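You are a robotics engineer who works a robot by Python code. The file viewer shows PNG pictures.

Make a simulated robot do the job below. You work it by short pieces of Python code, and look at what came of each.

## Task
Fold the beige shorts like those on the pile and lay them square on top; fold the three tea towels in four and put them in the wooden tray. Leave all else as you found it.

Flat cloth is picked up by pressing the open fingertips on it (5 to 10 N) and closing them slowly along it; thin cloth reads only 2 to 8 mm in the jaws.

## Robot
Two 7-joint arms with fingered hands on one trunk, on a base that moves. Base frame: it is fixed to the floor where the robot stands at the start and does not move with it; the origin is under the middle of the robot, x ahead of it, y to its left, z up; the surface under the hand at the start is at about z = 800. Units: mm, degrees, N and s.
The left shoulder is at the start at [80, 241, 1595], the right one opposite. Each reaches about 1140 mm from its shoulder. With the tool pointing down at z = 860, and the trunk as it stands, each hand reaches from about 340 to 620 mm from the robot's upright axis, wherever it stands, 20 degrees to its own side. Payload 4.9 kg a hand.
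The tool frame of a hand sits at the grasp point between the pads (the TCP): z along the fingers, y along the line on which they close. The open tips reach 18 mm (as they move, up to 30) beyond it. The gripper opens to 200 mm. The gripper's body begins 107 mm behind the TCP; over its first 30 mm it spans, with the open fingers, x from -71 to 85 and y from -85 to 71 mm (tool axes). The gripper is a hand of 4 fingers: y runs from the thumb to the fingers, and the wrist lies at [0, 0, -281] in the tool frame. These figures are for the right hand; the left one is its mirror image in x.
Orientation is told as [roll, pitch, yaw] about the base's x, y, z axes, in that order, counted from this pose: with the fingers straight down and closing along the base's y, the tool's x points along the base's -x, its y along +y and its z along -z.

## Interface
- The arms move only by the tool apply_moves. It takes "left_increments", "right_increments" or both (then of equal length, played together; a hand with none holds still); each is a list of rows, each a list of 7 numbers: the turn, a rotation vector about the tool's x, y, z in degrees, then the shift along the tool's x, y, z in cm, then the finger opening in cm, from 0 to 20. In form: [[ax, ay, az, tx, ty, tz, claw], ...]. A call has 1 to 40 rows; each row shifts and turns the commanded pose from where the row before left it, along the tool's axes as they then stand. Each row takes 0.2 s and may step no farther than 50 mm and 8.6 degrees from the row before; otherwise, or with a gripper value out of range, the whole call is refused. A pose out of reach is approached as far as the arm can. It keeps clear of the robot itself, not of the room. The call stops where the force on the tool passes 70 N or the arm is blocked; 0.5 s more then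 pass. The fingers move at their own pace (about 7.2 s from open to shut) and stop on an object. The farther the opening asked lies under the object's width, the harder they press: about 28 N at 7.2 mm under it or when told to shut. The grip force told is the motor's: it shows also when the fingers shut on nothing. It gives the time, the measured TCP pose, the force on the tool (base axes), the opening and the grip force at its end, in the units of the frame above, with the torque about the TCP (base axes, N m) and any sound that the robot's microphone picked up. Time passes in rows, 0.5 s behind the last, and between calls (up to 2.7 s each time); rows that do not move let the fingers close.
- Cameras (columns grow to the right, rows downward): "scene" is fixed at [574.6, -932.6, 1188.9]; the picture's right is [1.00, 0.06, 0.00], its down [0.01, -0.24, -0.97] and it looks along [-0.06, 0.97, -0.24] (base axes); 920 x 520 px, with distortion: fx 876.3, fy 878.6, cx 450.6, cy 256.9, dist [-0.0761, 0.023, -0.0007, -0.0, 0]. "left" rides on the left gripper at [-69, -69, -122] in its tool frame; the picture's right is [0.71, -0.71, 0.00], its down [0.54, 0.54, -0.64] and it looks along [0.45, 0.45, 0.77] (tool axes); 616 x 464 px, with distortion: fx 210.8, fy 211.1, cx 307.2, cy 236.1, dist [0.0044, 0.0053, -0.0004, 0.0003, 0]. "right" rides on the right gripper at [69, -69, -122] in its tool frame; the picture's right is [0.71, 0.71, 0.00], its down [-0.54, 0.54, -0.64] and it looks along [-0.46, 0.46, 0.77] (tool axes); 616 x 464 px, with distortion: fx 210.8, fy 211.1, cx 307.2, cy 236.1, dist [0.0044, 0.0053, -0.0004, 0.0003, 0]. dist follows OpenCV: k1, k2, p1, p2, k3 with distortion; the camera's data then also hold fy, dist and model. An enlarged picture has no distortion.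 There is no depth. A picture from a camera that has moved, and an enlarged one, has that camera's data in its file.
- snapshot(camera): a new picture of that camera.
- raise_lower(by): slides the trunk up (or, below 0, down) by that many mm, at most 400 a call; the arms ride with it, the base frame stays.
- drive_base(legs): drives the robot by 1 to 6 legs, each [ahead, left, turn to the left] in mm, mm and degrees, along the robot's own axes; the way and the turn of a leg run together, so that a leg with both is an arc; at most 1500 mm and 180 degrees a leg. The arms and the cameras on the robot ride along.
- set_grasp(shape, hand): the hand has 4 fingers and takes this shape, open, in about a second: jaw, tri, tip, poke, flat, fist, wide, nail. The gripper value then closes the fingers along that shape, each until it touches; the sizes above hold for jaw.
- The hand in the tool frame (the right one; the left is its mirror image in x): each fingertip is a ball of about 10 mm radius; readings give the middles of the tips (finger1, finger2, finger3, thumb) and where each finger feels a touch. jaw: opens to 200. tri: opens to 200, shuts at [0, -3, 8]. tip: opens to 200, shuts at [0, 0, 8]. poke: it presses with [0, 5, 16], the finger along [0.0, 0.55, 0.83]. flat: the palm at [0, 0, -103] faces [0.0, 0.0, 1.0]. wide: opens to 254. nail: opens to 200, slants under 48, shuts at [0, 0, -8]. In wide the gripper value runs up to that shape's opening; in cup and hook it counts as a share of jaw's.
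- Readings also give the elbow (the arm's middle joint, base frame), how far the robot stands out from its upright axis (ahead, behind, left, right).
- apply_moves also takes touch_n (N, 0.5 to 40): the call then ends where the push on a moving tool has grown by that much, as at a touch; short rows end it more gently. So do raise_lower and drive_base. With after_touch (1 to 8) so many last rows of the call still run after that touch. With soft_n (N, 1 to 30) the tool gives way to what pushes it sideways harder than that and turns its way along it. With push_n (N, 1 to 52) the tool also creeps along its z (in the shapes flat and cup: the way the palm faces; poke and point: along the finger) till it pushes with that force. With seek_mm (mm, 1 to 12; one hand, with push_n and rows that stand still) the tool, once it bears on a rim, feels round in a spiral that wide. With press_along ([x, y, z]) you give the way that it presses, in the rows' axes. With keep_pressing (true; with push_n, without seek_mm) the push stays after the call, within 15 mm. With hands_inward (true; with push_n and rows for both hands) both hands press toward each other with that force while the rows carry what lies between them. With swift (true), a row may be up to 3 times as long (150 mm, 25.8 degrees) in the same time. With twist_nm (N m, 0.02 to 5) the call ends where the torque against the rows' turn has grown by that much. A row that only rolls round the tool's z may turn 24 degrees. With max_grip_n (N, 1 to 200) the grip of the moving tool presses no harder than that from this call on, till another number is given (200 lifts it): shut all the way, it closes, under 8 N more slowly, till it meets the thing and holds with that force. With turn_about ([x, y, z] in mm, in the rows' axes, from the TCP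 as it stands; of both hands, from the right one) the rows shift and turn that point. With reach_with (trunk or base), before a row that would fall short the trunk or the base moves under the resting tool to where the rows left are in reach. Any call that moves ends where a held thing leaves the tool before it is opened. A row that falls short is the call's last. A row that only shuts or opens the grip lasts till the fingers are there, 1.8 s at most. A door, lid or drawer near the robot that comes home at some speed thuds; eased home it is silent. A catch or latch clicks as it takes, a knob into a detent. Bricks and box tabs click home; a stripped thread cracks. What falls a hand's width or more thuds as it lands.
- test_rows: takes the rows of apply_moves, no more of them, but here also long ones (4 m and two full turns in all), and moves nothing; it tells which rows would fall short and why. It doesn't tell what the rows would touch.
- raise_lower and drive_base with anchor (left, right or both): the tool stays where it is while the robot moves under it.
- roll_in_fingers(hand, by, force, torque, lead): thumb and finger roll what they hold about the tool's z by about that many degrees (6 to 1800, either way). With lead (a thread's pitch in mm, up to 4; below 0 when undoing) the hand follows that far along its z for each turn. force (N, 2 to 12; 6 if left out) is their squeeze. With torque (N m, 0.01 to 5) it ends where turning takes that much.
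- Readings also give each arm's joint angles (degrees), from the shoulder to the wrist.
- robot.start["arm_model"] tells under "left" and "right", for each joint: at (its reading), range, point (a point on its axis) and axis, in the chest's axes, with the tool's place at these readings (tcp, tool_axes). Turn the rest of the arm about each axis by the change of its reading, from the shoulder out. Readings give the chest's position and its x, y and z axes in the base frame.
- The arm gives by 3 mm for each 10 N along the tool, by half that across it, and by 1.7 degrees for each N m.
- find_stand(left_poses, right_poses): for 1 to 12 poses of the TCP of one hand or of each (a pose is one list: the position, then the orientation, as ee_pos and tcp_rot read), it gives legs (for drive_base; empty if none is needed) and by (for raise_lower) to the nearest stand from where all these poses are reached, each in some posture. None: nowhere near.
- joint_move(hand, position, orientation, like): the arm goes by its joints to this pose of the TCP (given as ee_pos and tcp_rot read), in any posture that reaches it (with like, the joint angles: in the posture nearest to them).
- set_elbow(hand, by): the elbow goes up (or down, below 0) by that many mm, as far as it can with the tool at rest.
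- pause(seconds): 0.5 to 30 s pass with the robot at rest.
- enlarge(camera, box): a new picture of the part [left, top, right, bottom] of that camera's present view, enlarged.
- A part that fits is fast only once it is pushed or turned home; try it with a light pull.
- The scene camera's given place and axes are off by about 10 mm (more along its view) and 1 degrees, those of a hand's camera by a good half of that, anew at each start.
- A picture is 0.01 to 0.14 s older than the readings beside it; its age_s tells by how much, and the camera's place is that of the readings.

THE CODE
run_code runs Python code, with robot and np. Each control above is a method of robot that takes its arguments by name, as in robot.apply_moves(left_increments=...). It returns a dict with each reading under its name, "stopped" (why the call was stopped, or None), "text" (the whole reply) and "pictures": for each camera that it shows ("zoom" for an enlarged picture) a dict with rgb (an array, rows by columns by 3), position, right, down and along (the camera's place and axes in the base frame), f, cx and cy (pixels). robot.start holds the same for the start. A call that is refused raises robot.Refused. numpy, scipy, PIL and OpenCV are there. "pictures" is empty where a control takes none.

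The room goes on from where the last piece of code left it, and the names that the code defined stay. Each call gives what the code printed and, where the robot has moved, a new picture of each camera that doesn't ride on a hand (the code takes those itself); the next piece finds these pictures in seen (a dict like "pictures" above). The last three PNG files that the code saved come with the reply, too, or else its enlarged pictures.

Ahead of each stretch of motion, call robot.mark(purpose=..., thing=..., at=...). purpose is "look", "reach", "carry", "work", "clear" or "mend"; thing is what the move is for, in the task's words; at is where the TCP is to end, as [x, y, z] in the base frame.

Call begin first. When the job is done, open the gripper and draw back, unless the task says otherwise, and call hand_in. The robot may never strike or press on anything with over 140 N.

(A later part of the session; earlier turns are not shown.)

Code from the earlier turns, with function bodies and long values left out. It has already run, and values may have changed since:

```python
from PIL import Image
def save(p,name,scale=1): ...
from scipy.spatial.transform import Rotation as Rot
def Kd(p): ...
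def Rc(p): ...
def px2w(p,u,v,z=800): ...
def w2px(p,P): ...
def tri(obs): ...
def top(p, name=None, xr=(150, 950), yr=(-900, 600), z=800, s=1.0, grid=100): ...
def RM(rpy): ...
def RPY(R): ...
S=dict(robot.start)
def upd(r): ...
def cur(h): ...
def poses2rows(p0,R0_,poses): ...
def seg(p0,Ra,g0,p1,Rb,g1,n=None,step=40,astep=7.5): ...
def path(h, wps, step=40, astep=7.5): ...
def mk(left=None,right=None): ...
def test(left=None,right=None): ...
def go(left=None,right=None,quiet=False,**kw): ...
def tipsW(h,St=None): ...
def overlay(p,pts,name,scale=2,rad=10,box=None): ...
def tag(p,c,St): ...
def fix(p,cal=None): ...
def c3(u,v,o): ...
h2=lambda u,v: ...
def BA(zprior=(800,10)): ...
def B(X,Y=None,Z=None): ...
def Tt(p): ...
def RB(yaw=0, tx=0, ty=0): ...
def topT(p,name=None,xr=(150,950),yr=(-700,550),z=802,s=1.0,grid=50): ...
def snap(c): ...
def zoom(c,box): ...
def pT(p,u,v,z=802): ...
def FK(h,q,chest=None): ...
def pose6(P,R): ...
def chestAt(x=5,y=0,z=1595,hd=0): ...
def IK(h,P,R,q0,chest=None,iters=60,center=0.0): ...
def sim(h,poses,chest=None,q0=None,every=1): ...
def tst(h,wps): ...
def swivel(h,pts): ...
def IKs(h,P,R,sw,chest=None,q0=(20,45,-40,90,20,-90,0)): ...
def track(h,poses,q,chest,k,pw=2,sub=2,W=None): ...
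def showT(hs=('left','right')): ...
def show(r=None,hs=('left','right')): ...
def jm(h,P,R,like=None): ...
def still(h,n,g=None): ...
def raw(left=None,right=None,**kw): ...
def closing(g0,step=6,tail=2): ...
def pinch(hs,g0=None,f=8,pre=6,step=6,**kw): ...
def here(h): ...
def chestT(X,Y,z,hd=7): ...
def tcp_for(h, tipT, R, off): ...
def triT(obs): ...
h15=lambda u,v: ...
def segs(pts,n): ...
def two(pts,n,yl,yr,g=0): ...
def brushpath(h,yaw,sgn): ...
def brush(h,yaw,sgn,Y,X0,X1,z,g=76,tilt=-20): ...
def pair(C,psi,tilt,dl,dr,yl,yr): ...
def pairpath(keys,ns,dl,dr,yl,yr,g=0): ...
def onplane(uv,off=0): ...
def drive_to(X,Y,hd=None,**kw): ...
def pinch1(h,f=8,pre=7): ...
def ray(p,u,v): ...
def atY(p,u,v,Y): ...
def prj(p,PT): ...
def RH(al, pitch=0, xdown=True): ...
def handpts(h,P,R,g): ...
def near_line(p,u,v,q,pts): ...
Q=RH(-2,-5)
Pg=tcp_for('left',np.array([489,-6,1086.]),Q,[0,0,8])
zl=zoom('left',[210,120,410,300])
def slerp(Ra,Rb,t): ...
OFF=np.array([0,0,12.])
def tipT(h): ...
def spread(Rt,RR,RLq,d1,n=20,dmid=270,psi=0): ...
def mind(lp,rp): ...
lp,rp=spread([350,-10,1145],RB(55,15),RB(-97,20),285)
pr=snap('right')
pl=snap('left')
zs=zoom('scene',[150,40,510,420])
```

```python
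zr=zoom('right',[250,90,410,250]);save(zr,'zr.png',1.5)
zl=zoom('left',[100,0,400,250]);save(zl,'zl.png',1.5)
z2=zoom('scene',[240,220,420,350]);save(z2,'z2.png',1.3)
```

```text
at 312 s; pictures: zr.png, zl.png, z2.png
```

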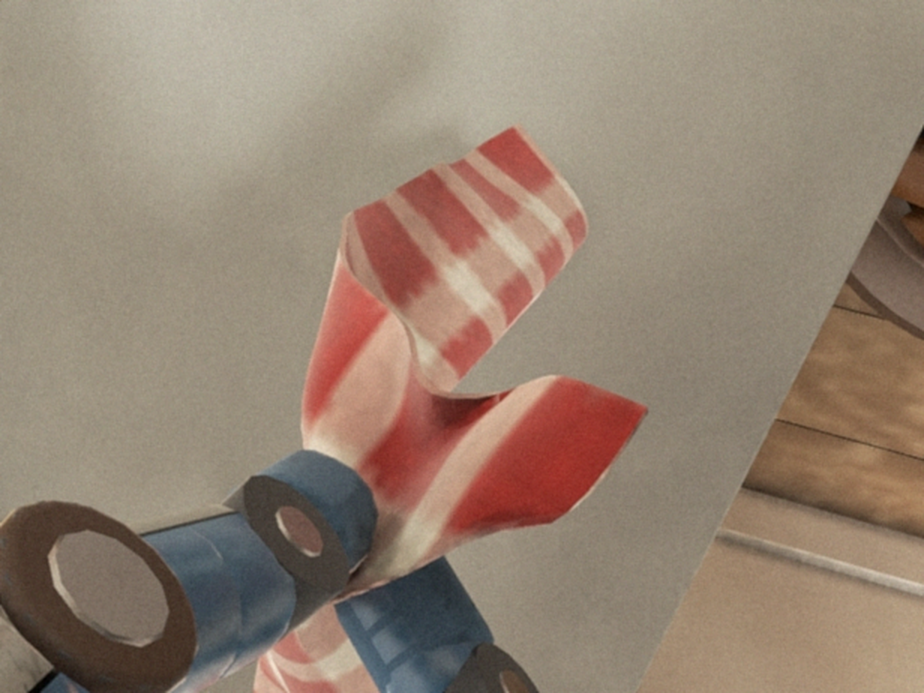

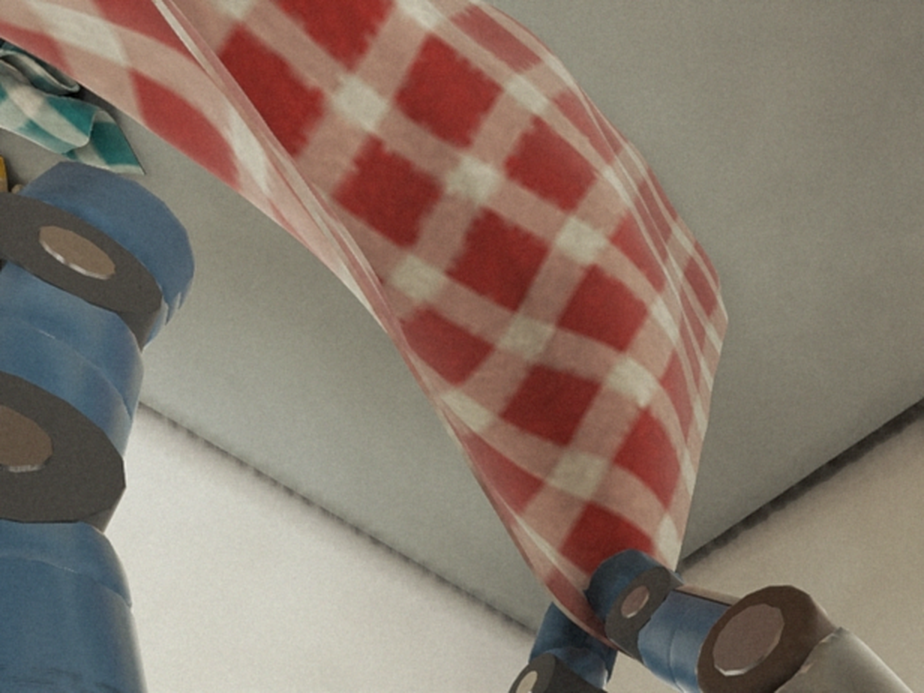

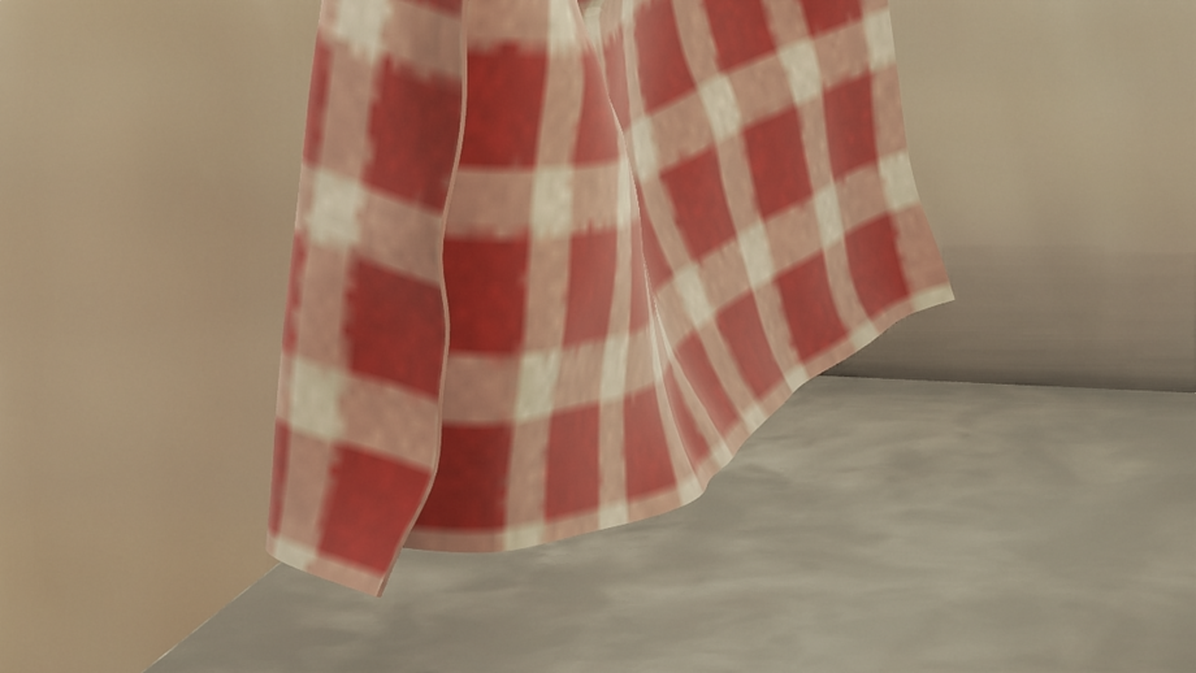

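```python
print('B',triT([(zr,517/1.5,127/1.5),(z2,380/1.3,595/1.3)]))
print('fold',triT([(zr,585/1.5,225/1.5),(z2,270/1.3,552/1.3)]))
print('C',triT([(zl,722/1.5,290/1.5),(z2,955/1.3,298/1.3)]),[atY(z2,955/1.3,298/1.3,Y) for Y in(260,290,320)])
print('A',triT([(zr,647/1.5,408/1.5),(zs,415/1.3,80/1.3)]))
print(tipT('left'),tipT('right'))
te=[(643/1.3,55/1.3),(600/1.3,90/1.3),(565/1.3,120/1.3),(585/1.3,170/1.3),(610/1.3,195/1.3),(630/1.3,205/1.3)]
for uv in[(515,525),(440,400),(380,305),(300,180),(230,95),(160,5)]: print(uv,near_line(zl,uv[0]/1.5,uv[1]/1.5,zs,te))
```

```text
B (array([355., -32., 901.]), array([0.1, 0.1]))
fold (array([322.,  -6., 900.]), array([0., 0.]))
C (array([383., 304., 872.]), array([5.7, 5.7])) [array([400., 260., 887.]), array([392., 290., 879.]), array([384., 320., 871.])]
A (array([ 311.,  -46., 1155.]), array([0.7, 0.7]))
[ 348.9  274.7 1145.9] [ 349.1   -9.4 1145.6]
(515, 525) (np.float64(0.20736718159949885), array([ 337.,  241., 1148.]))
(440, 400) (np.float64(0.23378429323584654), array([ 330.,  214., 1138.]))
(380, 305) (np.float64(0.08984988689779967), array([ 325.,  195., 1130.]))
(300, 180) (np.float64(0.05890065150336167), array([ 358.,  153., 1068.]))
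(230, 95) (np.float64(0.7738247675682244), array([ 339.,  144., 1087.]))
(160, 5) (np.float64(5.875404857196646), array([ 339.,  129., 1087.]))
at 312 s; pictures: none, as the robot has not moved
```

```python
def tp(h,keys,g=0):
    # keys: (tipT, R, n[, g]) ; interpolates the pinch point
    p=tipT(h);R=cur(h)[1];out=[]
    for k in keys:
        q=np.array(k[0],float);Q=k[1];n=k[2];gg=k[3] if len(k)>3 else g
        for i in range(1,n+1):
            Ri=slerp(R,Q,i/n);out.append((B(p+(q-p)*i/n)-Ri@OFF,Ri,gg))
        p,R=q,Q
    return out
lp=tp('left',[([345,303,1105],RB(-97,12),4),([365,303,1068],RB(-97,8),2),([535,303,935],RB(-97,0),9)])
rp=tp('right',[([345,-8,1080],RB(65,8),4),([365,-8,1042],RB(68,5),2),([535,-8,910],RB(68,0),9)])
sim('left',lp,every=4);sim('right',rp,every=4);print(mind(lp,rp))
print(handpts('right',rp[-1][0],rp[-1][1],0).round())
r=test(lp,rp)
im=topT(pr,'t.png',xr=(400,900),yr=(-300,100),z=820,s=1.5)
```

```text
left [ 344.  282. 1147.] err 0 0 q [ 60. -19.  -6. 132.  10. -99. -47.] elbT [ -32.   11. 1290.]
left [ 353.  303. 1098.] err 0 0 q [  58.  -14.   -7.  122.    5. -101.  -46.] elbT [  -5.   42. 1281.]
left [ 421.  303. 1036.] err 0 0 q [ 55.  -5. -12. 106.   2. -97. -38.] elbT [  43.   87. 1276.]
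left [497. 303. 977.] err 0 0 q [ 51.   6. -16.  87.   2. -90. -30.] elbT [ 109.  137. 1284.]
left [535. 303. 947.] err 0 0 q [ 49.  12. -18.  75.   4. -86. -27.] elbT [ 151.  163. 1296.]
right [ 345.   -9. 1141.] err 0 0 q [   0.   59. -107.  105.   43.  -85.  -46.] elbT [ 316. -417. 1487.]
right [ 354.   -8. 1073.] err 0 0 q [  -2.   58. -109.   93.   49.  -76.  -62.] elbT [ 310. -404. 1476.]
right [ 421.   -8. 1010.] err 0 0 q [  -7.   56. -106.   74.   56.  -67.  -77.] elbT [ 304. -370. 1466.]
right [497.  -8. 951.] err 0 0 q [-19.  54. -98.  44.  67. -59. -97.] elbT [ 286. -290. 1456.]
right [535.  -8. 922.] err 10 1 q [ -35.   53.  -90.   14.   79.  -53. -117.] elbT [ 247. -198. 1455.]
[np.float64(100.0), np.float64(95.0), np.float64(91.0), np.float64(88.0), np.float64(85.0), np.float64(82.0), np.float64(82.0), np.float64(82.0), np.float64(82.0), np.float64(82.0), np.float64(82.0), np.float64(82.0), np.float64(82.0), np.float64(83.0), np.float64(83.0)]
[[ 480. -143.  934.]
 [ 590.  127.  934.]
 [ 526.   -4.  914.]
 [ 544.  -12.  914.]
 [ 453.   25.  982.]
 [ 617.  -41.  982.]
 [ 579. -112. 1047.]
 [ 535.   -8. 1203.]]
right hand would fall short: row 15 (row 15: the arm is stretched; short by 12.0 mm and 0.0 degrees; the last pose is in reach with the trunk moved by -150.0 mm; with reach_with the robot looks for a place from which the rows are in reach)
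left fingertips at the last pose, as now bent (base frame): [[539.0, 124.0, 939.0], [573.0, 233.0, 934.0], [595.0, 347.0, 939.0], [558.0, 238.0, 935.0]]
right fingertips at the last pose, as now bent (base frame): [[475.0, -175.0, 916.0], [520.0, -67.0, 913.0], [586.0, 27.0, 916.0], [535.0, -77.0, 913.0]]
at 312 s; pictures: scene, t.png
```

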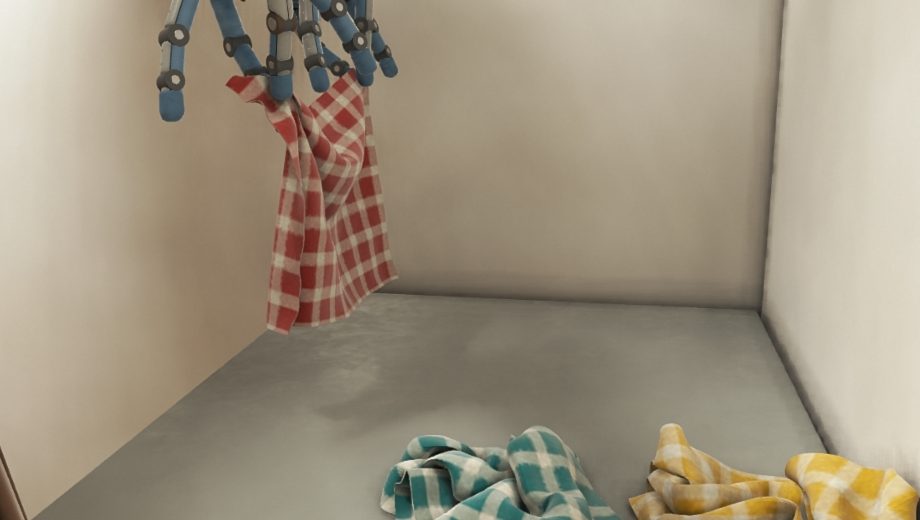

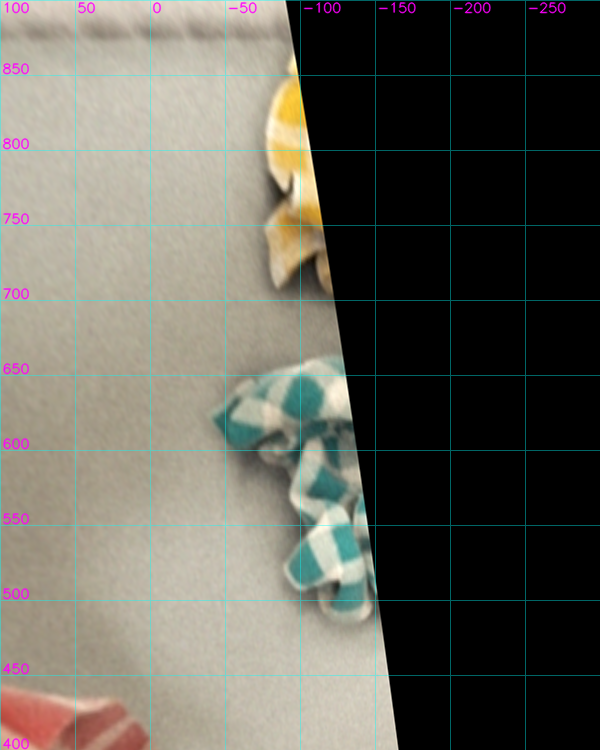

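```python
lp=tp('left',[([349,303,1145],RB(-97,15),5)])
rp=tp('right',[([349,-10,1120],RB(55,8),5)])
robot.mark(purpose='work',thing='red tea towel',at=list(lp[-1][0]))
go(lp,rp,quiet=True);showT()
pr=snap('right'); save(pr,'r.png',1.3)
pl=snap('left'); save(pl,'l.png',1.3)
zs=zoom('scene',[150,40,510,420]);save(zs,'zs.png',1.3)
```

```text
t 313.5 stopped: None baseT [ -89.5 -128.2] -11.9 chest z 1725.7
  left [ 346.7  303.1 1156. ] [ 14.5   1.8 -96.8] F [-1.3, -1.4, -0.2] w 0.0 gf 28.2 elb [ -10.   34. 1283.] q [  59.  -15.   -5.  131.    9. -105.  -47.]
  right [ 347.3   -9.8 1132.4] [-6.6 -4.5 55.2] F [-1.6, 0.8, 1.3] w 0.0 gf 28.1 elb [ 311. -419. 1479.] q [   0.   58. -105.  102.   47.  -85.  -48.]
at 314 s; pictures: scene, r.png, l.png, zs.png
```

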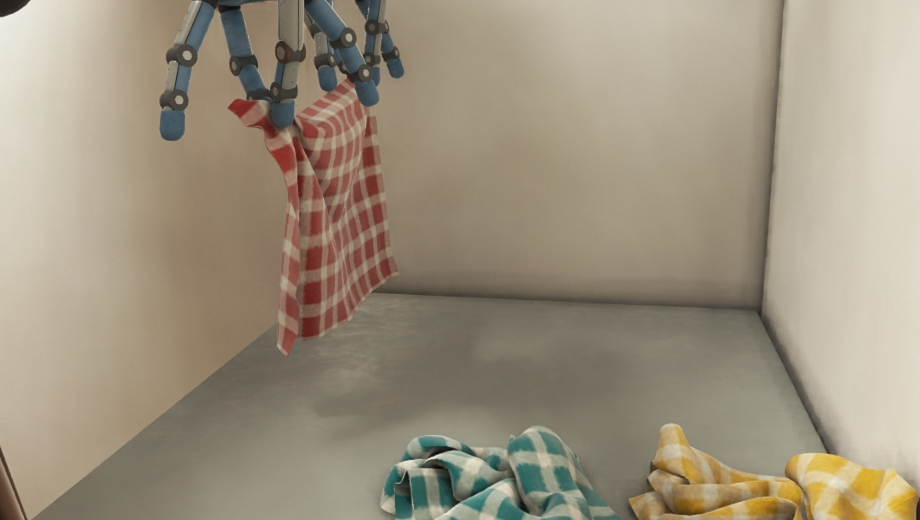

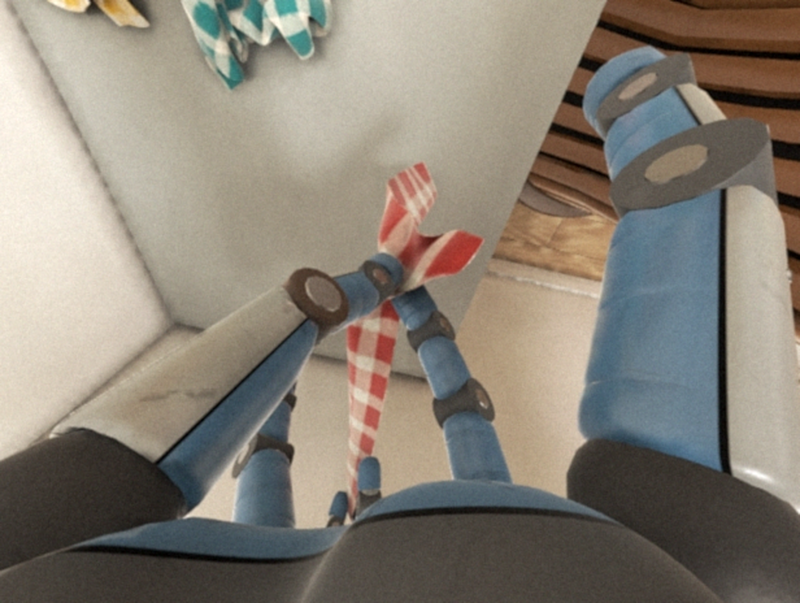

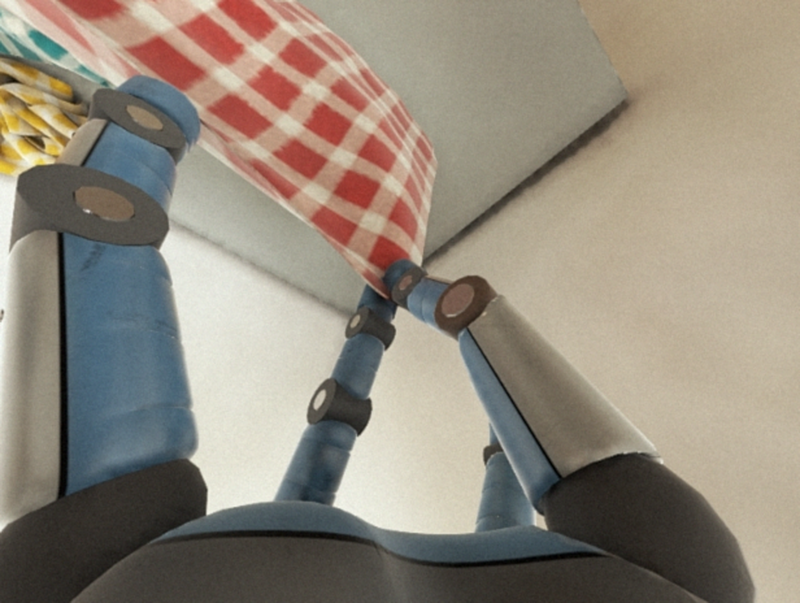

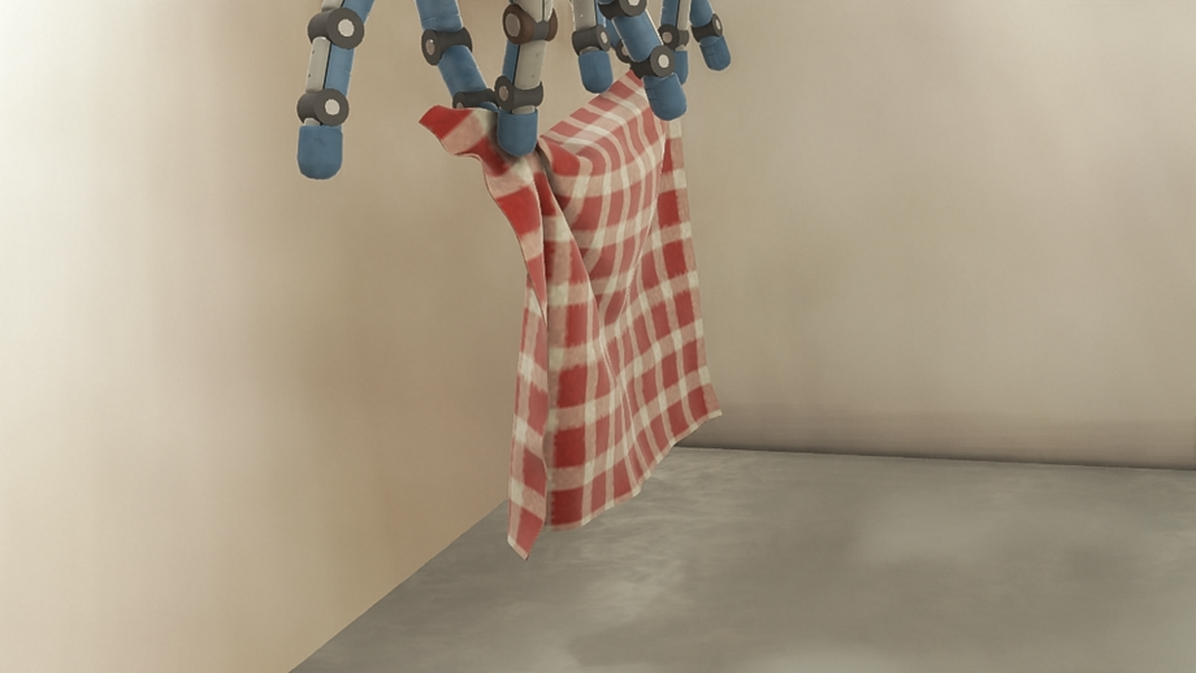

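```python
robot.mark(purpose='work',thing='red tea towel',at=list(B(530,303,947)))
upd(robot.raise_lower(by=-62))
lp=tp('left',[([372,303,1068],RB(-97,12),2),([530,303,938],RB(-97,5),10)])
rp=tp('right',[([372,-10,1043],RB(57,8),2),([530,-10,913],RB(62,8),10)])
r=test(lp,rp)
if 'every row' in r['text']:
    go(lp,rp,quiet=True)
showT()
pr=snap('right'); save(pr,'r.png',1.3)
pl=snap('left'); save(pl,'l.png',1.3)
zs=zoom('scene',[220,200,600,460]);save(zs,'zs.png',1.3)
```

```text
every row is in reach
left fingertips at the last pose, as now bent (base frame): [[535.0, 124.0, 942.0], [568.0, 233.0, 939.0], [590.0, 347.0, 945.0], [554.0, 238.0, 939.0]]
right fingertips at the last pose, as now bent (base frame): [[460.0, -170.0, 910.0], [515.0, -67.0, 913.0], [590.0, 19.0, 926.0], [529.0, -78.0, 915.0]]
t 319.3 stopped: None baseT [ -89.5 -128.2] -11.9 chest z 1663.4
  left [530.1 303.6 948.8] [  4.8   0.6 -96.8] F [-1.9, -1.1, 2.2] w 0.0 gf 27.9 elb [ 119.  141. 1225.] q [ 49.   7. -15.  90.   4. -92. -29.]
  right [528.7 -10.2 923.7] [-7.5 -3.6 62.3] F [-1.9, 2.5, 0.8] w 0.0 gf 27.9 elb [ 300. -326. 1403.] q [ -14.   55. -100.   54.   56.  -61.  -82.]
at 319 s; pictures: scene, r.png, l.png, zs.png
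```

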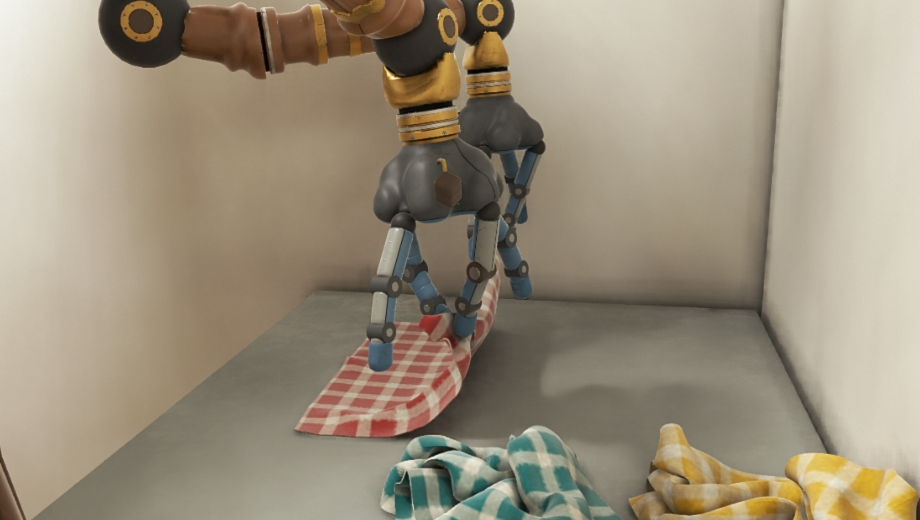

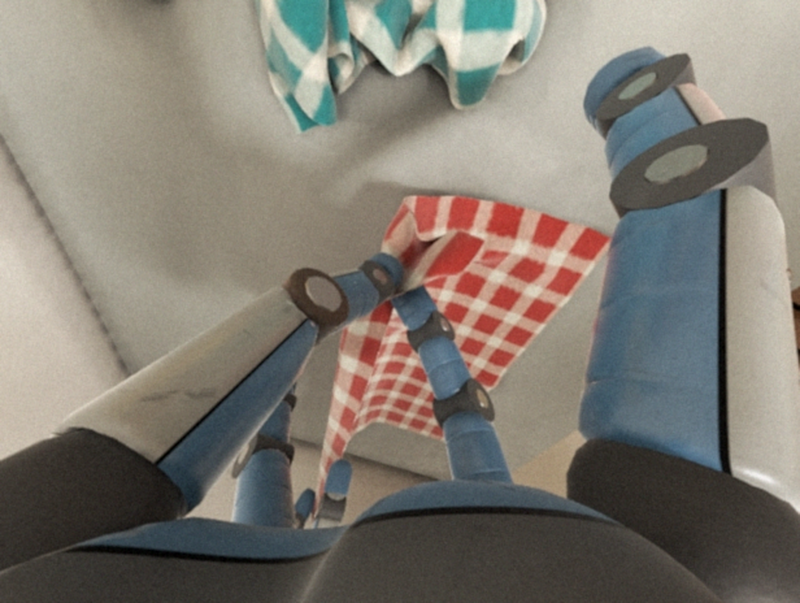

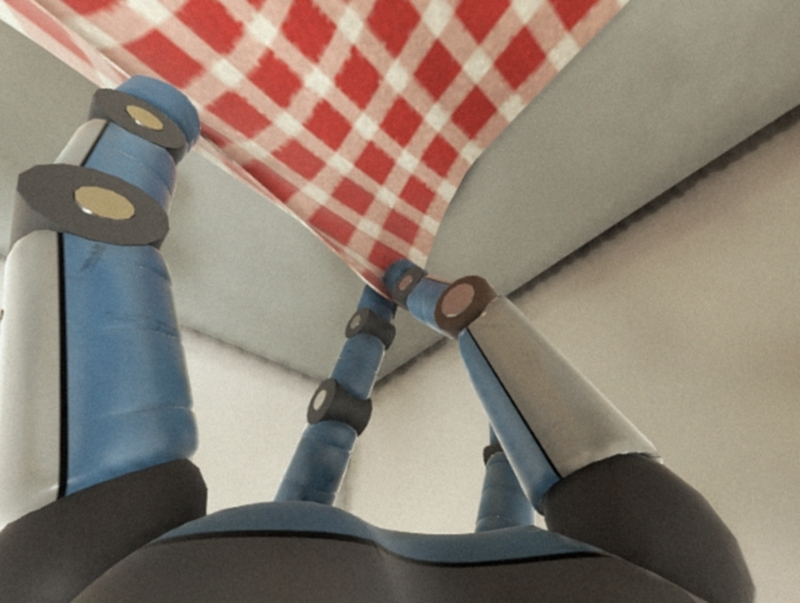

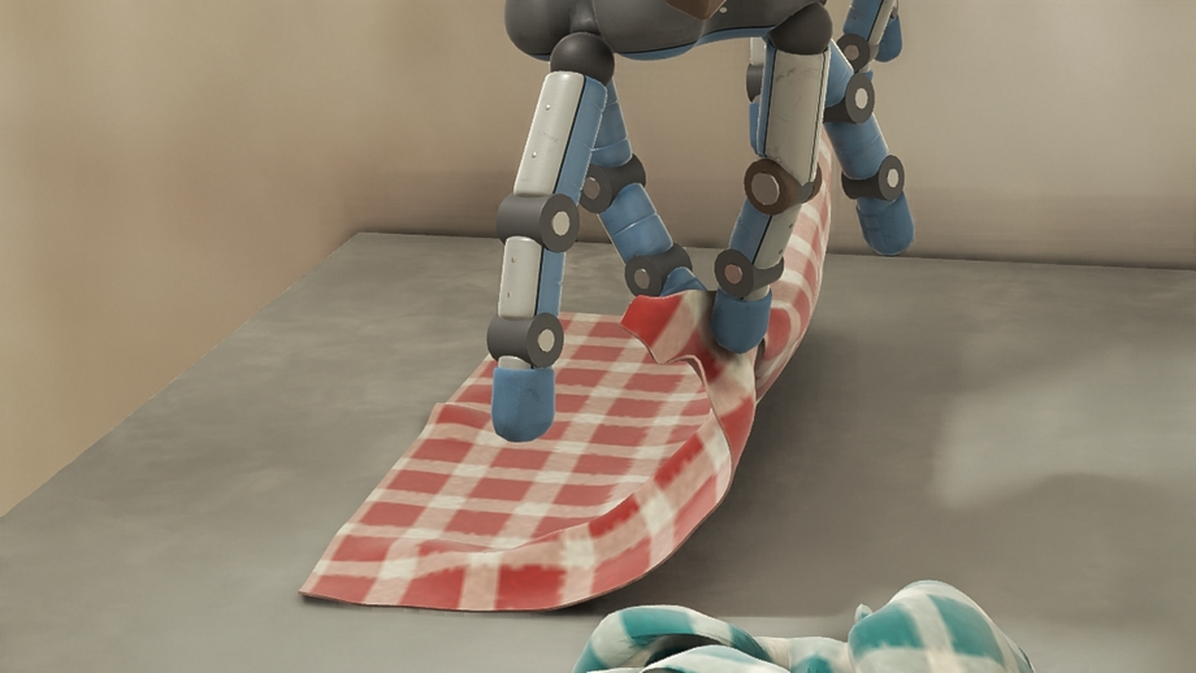

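```python
a=topT(pr,None,xr=(280,600),yr=(-120,400),z=803,s=1.5,grid=25)
b=topT(pl,None,xr=(280,600),yr=(-120,400),z=803,s=1.5,grid=25)
c=topT(zs,None,xr=(280,600),yr=(-120,400),z=803,s=1.5,grid=25)
Image.fromarray(np.vstack([a,b])).save('t.png');Image.fromarray(c).save('t2.png')
print('B',pT(zs,300/1.3,592/1.3,805).round(),triT([(zs,300/1.3,592/1.3),(pr,611/1.3,238/1.3)]))
```

```text
B [364. -50. 805.] (array([364., -47., 803.]), array([1.3, 1.3]))
at 319 s; pictures: t.png, t2.png
```

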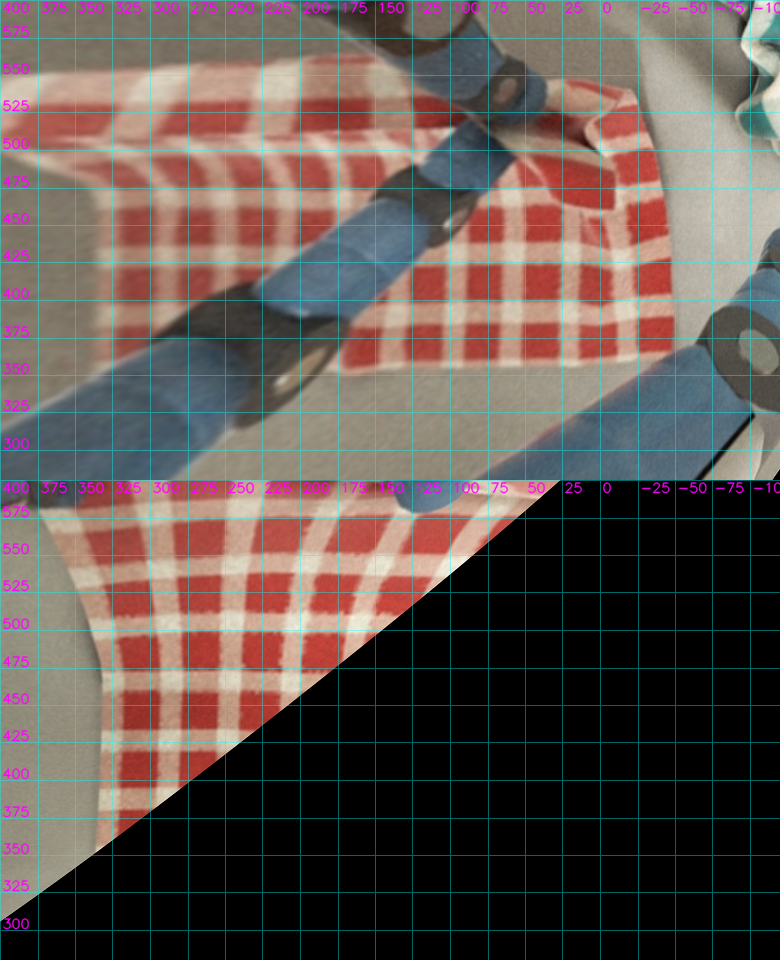

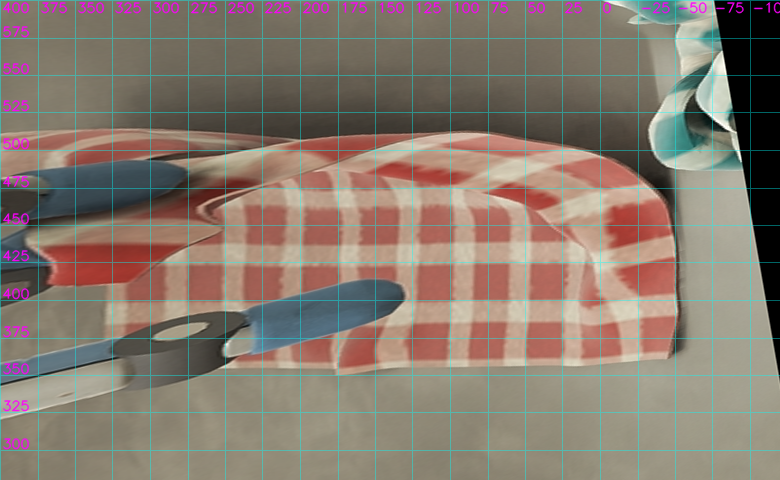

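```python
lp=tp('left',[([490,311,928],RB(-100,15),3),([430,316,888],RB(-103,28),4),([378,317,838],RB(-105,35),5)])
rp=tp('right',[([495,-2,903],RB(60,8),3),([447,3,868],RB(55,4),4),([404,4,830],RB(52,0),5)])
print(handpts('left',lp[-1][0],lp[-1][1],0).round());print(mind(lp,rp))
r=test(lp,rp)
if 'every row' in r['text']:
    robot.mark(purpose='work',thing='red tea towel',at=list(lp[-1][0]))
    go(lp,rp,quiet=True)
showT()
pr=snap('right'); save(pr,'r.png',1.3)
pl=snap('left'); save(pl,'l.png',1.3)
zs=zoom('scene',[200,220,580,480]);save(zs,'zs.png',1.3)
```

```text
[[ 395.  458.  879.]
 [ 333.  176.  836.]
 [ 384.  314.  847.]
 [ 368.  320.  836.]
 [ 406.  294.  946.]
 [ 267.  340.  848.]
 [ 219.  260.  894.]
 [ 210.  317. 1078.]]
[np.float64(100.0), np.float64(107.0), np.float64(113.0), np.float64(122.0), np.float64(131.0), np.float64(129.0), np.float64(129.0), np.float64(129.0), np.float64(130.0), np.float64(131.0), np.float64(133.0), np.float64(135.0)]
every row is in reach
left fingertips at the last pose, as now bent (base frame): [[372.0, 162.0, 826.0], [417.0, 265.0, 842.0], [448.0, 376.0, 860.0], [405.0, 272.0, 835.0]]
right fingertips at the last pose, as now bent (base frame): [[320.0, -127.0, 836.0], [393.0, -36.0, 833.0], [483.0, 36.0, 837.0], [405.0, -49.0, 833.0]]
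t 322.8 stopped: None baseT [ -89.5 -128.2] -11.9 chest z 1664.0
  left [370.4 316.6 848.2] [  34.3    8.5 -102.2] F [-1.8, -1.3, 1.2] w 0.0 gf 28.0 elb [ -36.   13. 1228.] q [ 60. -19.   3.  94.  34. -56. -81.]
  right [404.1   4.  843.4] [ 0.2  0.1 52.3] F [0.0, 0.7, 0.6] w 0.0 gf 28.2 elb [ 254. -312. 1352.] q [-17.  46. -98.  53.  56. -60. -72.]
at 323 s; pictures: scene, r.png, l.png, zs.png
```

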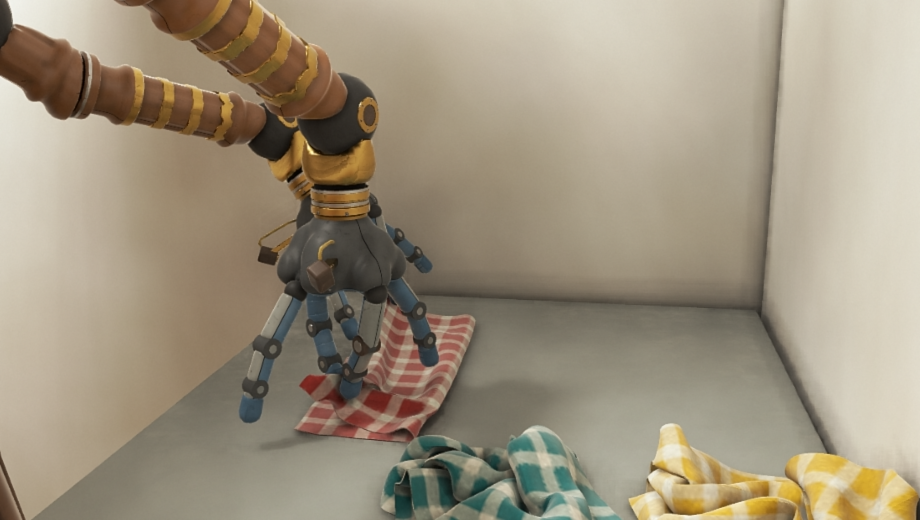

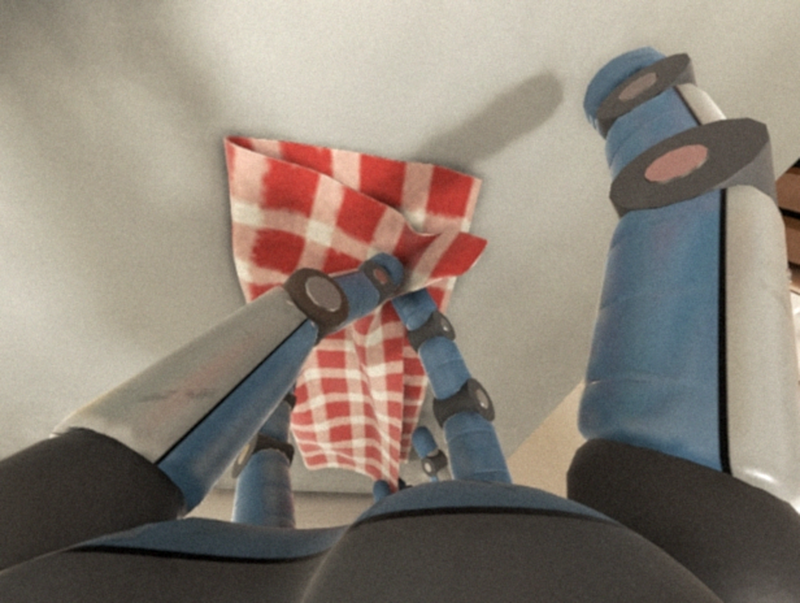

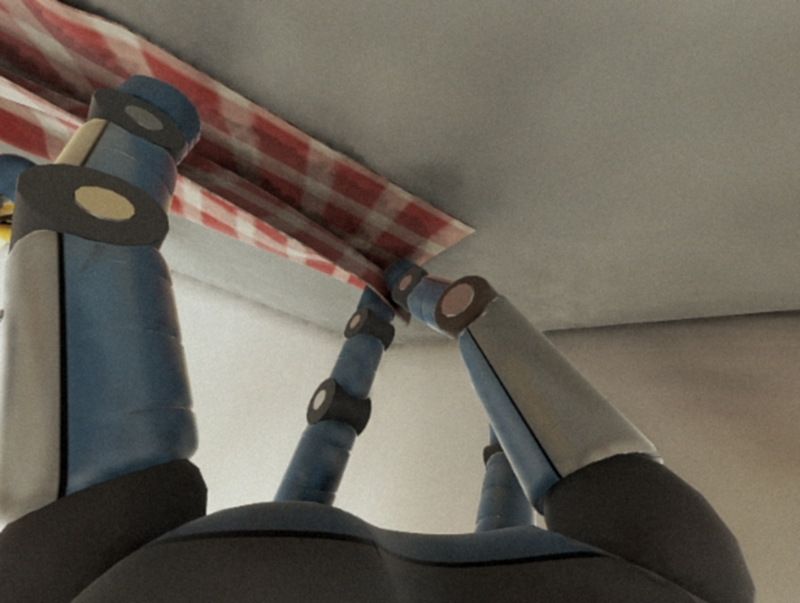

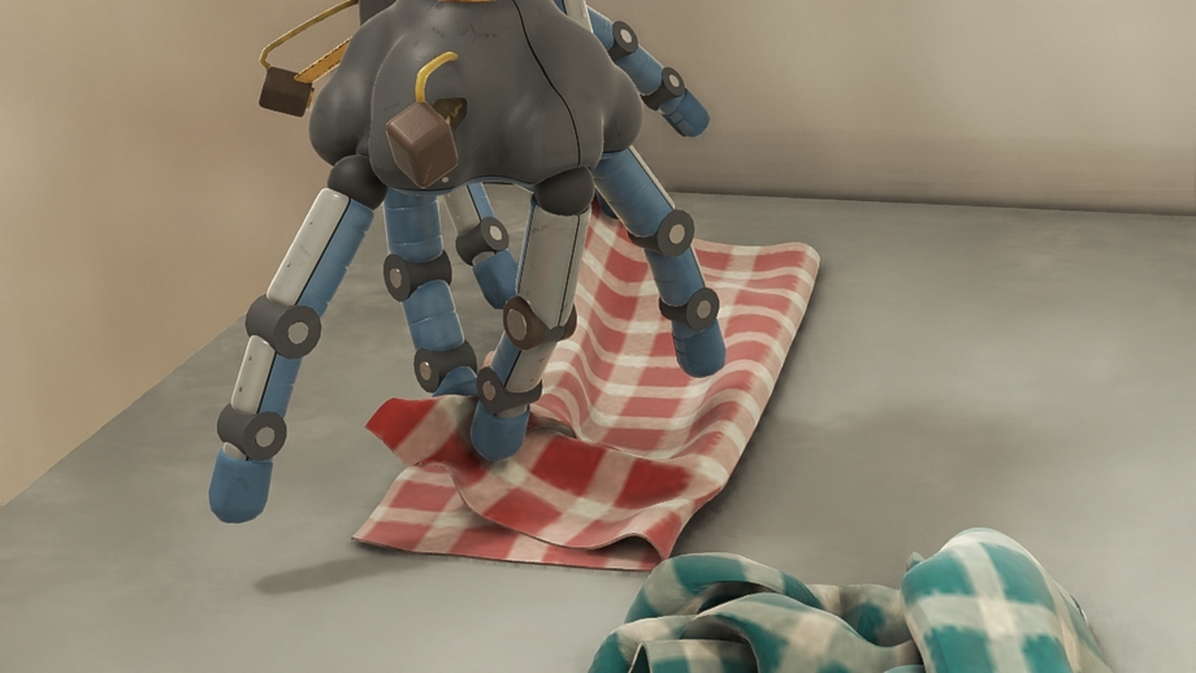

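```python
print('C',pT(pl,475/1.3,230/1.3,803).round(),'edge',pT(pl,300/1.3,130/1.3,803).round(),pT(pl,100/1.3,10/1.3,803).round())
print('B',triT([(zs,352/1.3,538/1.3),(pr,481/1.3,180/1.3)]),'A',triT([(zs,365/1.3,427/1.3),(pr,487/1.3,238/1.3)]))
print('fold R',pT(pr,224/1.3,138/1.3,808).round(),'fold L',pT(zs,818/1.3,262/1.3,810).round(),pT(pr,308/1.3,467/1.3,810).round())
print(tipT('left'),tipT('right'))
```

```text
C [341. 339. 803.] edge [346. 243. 803.] [348. 172. 803.]
B (array([362., -45., 803.]), array([0.1, 0.1])) A (array([365., -32., 846.]), array([0., 0.]))
fold R [491. -48. 808.] fold L [492. 323. 810.] [484. 353. 810.]
[377.3 316.6 838.4] [404.1   4.  831.4]
at 323 s; pictures: none, as the robot has not moved
```

```python
lp=tp('left',[([368,319,835],RB(-105,35),2,0),([366,319,838],RB(-105,35),2,24),([358,319,848],RB(-105,35),2,30),([320,319,905],RB(-105,38),3,40),([340,330,1100],RH(10,20),13,46)])
rp=tp('right',[([402,2,821],RB(52,0),2,0),([402,2,821],RB(52,0),4,60),([402,2,826],RB(52,0),3,70),([402,2,880],RB(50,0),3,70),([415,70,1000],RB(10,0),10,76)])
sim('left',lp,every=4);sim('right',rp,every=6);print(mind(lp,rp))
print([handpts('left',a[0],a[1],a[2])[:,1].max().round() for a in lp]);print([handpts('left',a[0],a[1],a[2])[:,2].min().round() for a in lp])
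r=test(lp,rp)
```

```text
left [366. 318. 847.] err 0 0 q [ 60. -19.   3.  93.  34. -55. -81.] elbT [ -37.   16. 1228.]
left [355. 319. 853.] err 0 0 q [ 60. -20.   4.  95.  34. -57. -81.] elbT [ -42.   11. 1230.]
left [313. 319. 914.] err 0 0 q [ 61. -26.   9. 106.  40. -63. -84.] elbT [ -72.  -21. 1244.]
left [317. 323. 973.] err 0 0 q [ 69. -25.  10. 109.  53. -73. -61.] elbT [ -52.  -30. 1242.]
left [ 322.  326. 1031.] err 0 0 q [ 77. -27.   8. 112.  64. -74. -34.] elbT [ -38.  -56. 1248.]
left [ 327.  328. 1089.] err 0 0 q [ 85. -33.   4. 118.  71. -69.  -4.] elbT [ -24. -103. 1265.]
left [ 329.  328. 1104.] err 0 0 q [ 88. -34.   2. 120.  71. -67.   4.] elbT [ -18. -117. 1272.]
right [403.   3. 838.] err 0 0 q [-17.  46. -98.  51.  56. -59. -73.] elbT [ 251. -305. 1351.]
right [402.   2. 835.] err 0 0 q [-18.  46. -98.  51.  56. -59. -73.] elbT [ 249. -305. 1349.]
right [403.   9. 904.] err 0 0 q [-11.  49. -99.  64.  54. -67. -62.] elbT [ 272. -340. 1367.]
right [411.  50. 976.] err 0 0 q [-14.  51. -91.  69.  53. -76. -36.] elbT [ 283. -325. 1382.]
right [ 415.   70. 1012.] err 0 0 q [-16.  52. -87.  70.  53. -80. -24.] elbT [ 288. -313. 1391.]
[np.float64(136.0), np.float64(136.0), np.float64(136.0), np.float64(135.0), np.float64(133.0), np.float64(132.0), np.float64(130.0), np.float64(130.0), np.float64(135.0), np.float64(127.0), np.float64(125.0), np.float64(129.0), np.float64(131.0), np.float64(138.0), np.float64(150.0), np.float64(163.0), np.float64(178.0), np.float64(177.0), np.float64(164.0), np.float64(155.0), np.float64(148.0), np.float64(144.0)]
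[np.float64(459.0), np.float64(460.0), np.float64(460.0), np.float64(460.0), np.float64(460.0), np.float64(460.0), np.float64(460.0), np.float64(460.0), np.float64(460.0), np.float64(465.0), np.float64(468.0), np.float64(467.0), np.float64(462.0), np.float64(455.0), np.float64(444.0), np.float64(431.0), np.float64(415.0), np.float64(404.0), np.float64(407.0), np.float64(409.0), np.float64(408.0), np.float64(405.0)]
[np.float64(834.0), np.float64(833.0), np.float64(828.0), np.float64(829.0), np.float64(832.0), np.float64(837.0), np.float64(853.0), np.float64(872.0), np.float64(890.0), np.float64(902.0), np.float64(915.0), np.float64(930.0), np.float64(939.0), np.float64(936.0), np.float64(935.0), np.float64(934.0), np.float64(935.0), np.float64(938.0), np.float64(942.0), np.float64(949.0), np.float64(959.0), np.float64(971.0)]
every row is in reach
left fingertips at the last pose, as now bent (base frame): [[411.0, 288.0, 1210.0], [377.0, 292.0, 1101.0], [333.0, 284.0, 993.0], [376.0, 277.0, 1100.0]]
right fingertips at the last pose, as now bent (base frame): [[306.0, 13.0, 1005.0], [421.0, 31.0, 1002.0], [535.0, 24.0, 1006.0], [421.0, 13.0, 1002.0]]
at 323 s; pictures: scene
```

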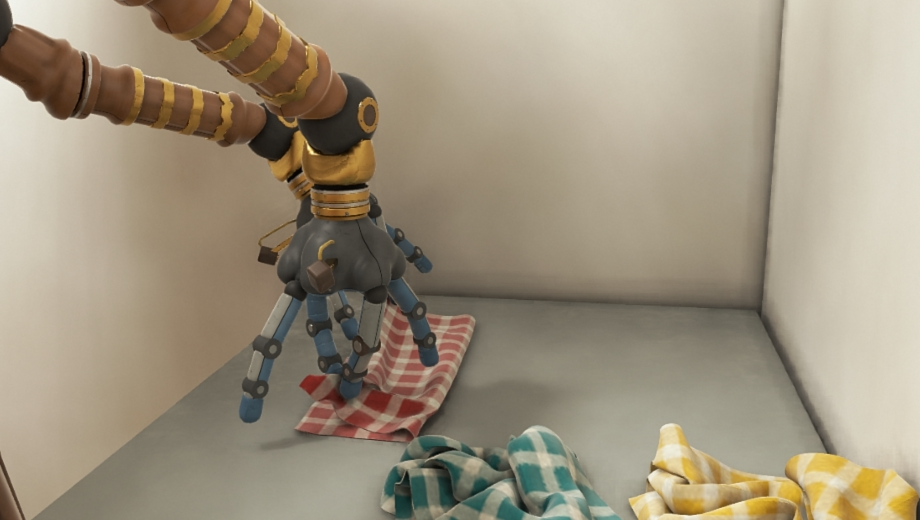

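```python
lp=tp('left',[([368,319,836],RB(-105,35),2,0),([368,319,836],RB(-105,35),1,24),([360,319,846],RB(-105,35),3,30),([325,319,900],RB(-105,35),3,40),([320,319,1000],RB(-105,30),4,46)])
rp=tp('right',[([402,2,821],RB(52,0),2,0),([402,2,821],RB(52,0),1,46),([402,2,826],RB(52,0),3,64),([402,2,880],RB(50,0),3,70),([410,20,980],RB(25,0),4,76)])
robot.mark(purpose='clear',thing='red tea towel',at=list(rp[-1][0]))
go(lp,rp,quiet=True);showT()
pr=snap('right'); pl=snap('left')
zs=zoom('scene',[200,220,580,480]);save(zs,'zs.png',1.3)
a=topT(pr,None,xr=(280,560),yr=(-120,400),z=806,s=1.7,grid=25)
b=topT(pl,None,xr=(280,560),yr=(-120,400),z=806,s=1.7,grid=25)
Image.fromarray(np.vstack([a,b])).save('t.png')
Image.fromarray(np.hstack([pl['rgb'],pr['rgb']])).save('lr.png')
```

```text
t 326.9 stopped: None baseT [ -89.5 -128.2] -11.9 chest z 1663.9
  left [ 313.7  319.3 1010.2] [  29.1    7.2 -103.5] F [-0.3, -0.8, -0.3] w 44.9 gf 0.0 elb [ -53.  -30. 1241.] q [ 66. -25.   4. 122.  27. -82. -73.]
  right [409.8  19.6 992.4] [ 0.1  0.  24.8] F [-1.5, 1.6, 0.4] w 74.0 gf 0.0 elb [ 292. -364. 1387.] q [ -8.  52. -95.  76.  54. -78. -37.]
at 327 s; pictures: scene, zs.png, t.png, lr.png
```

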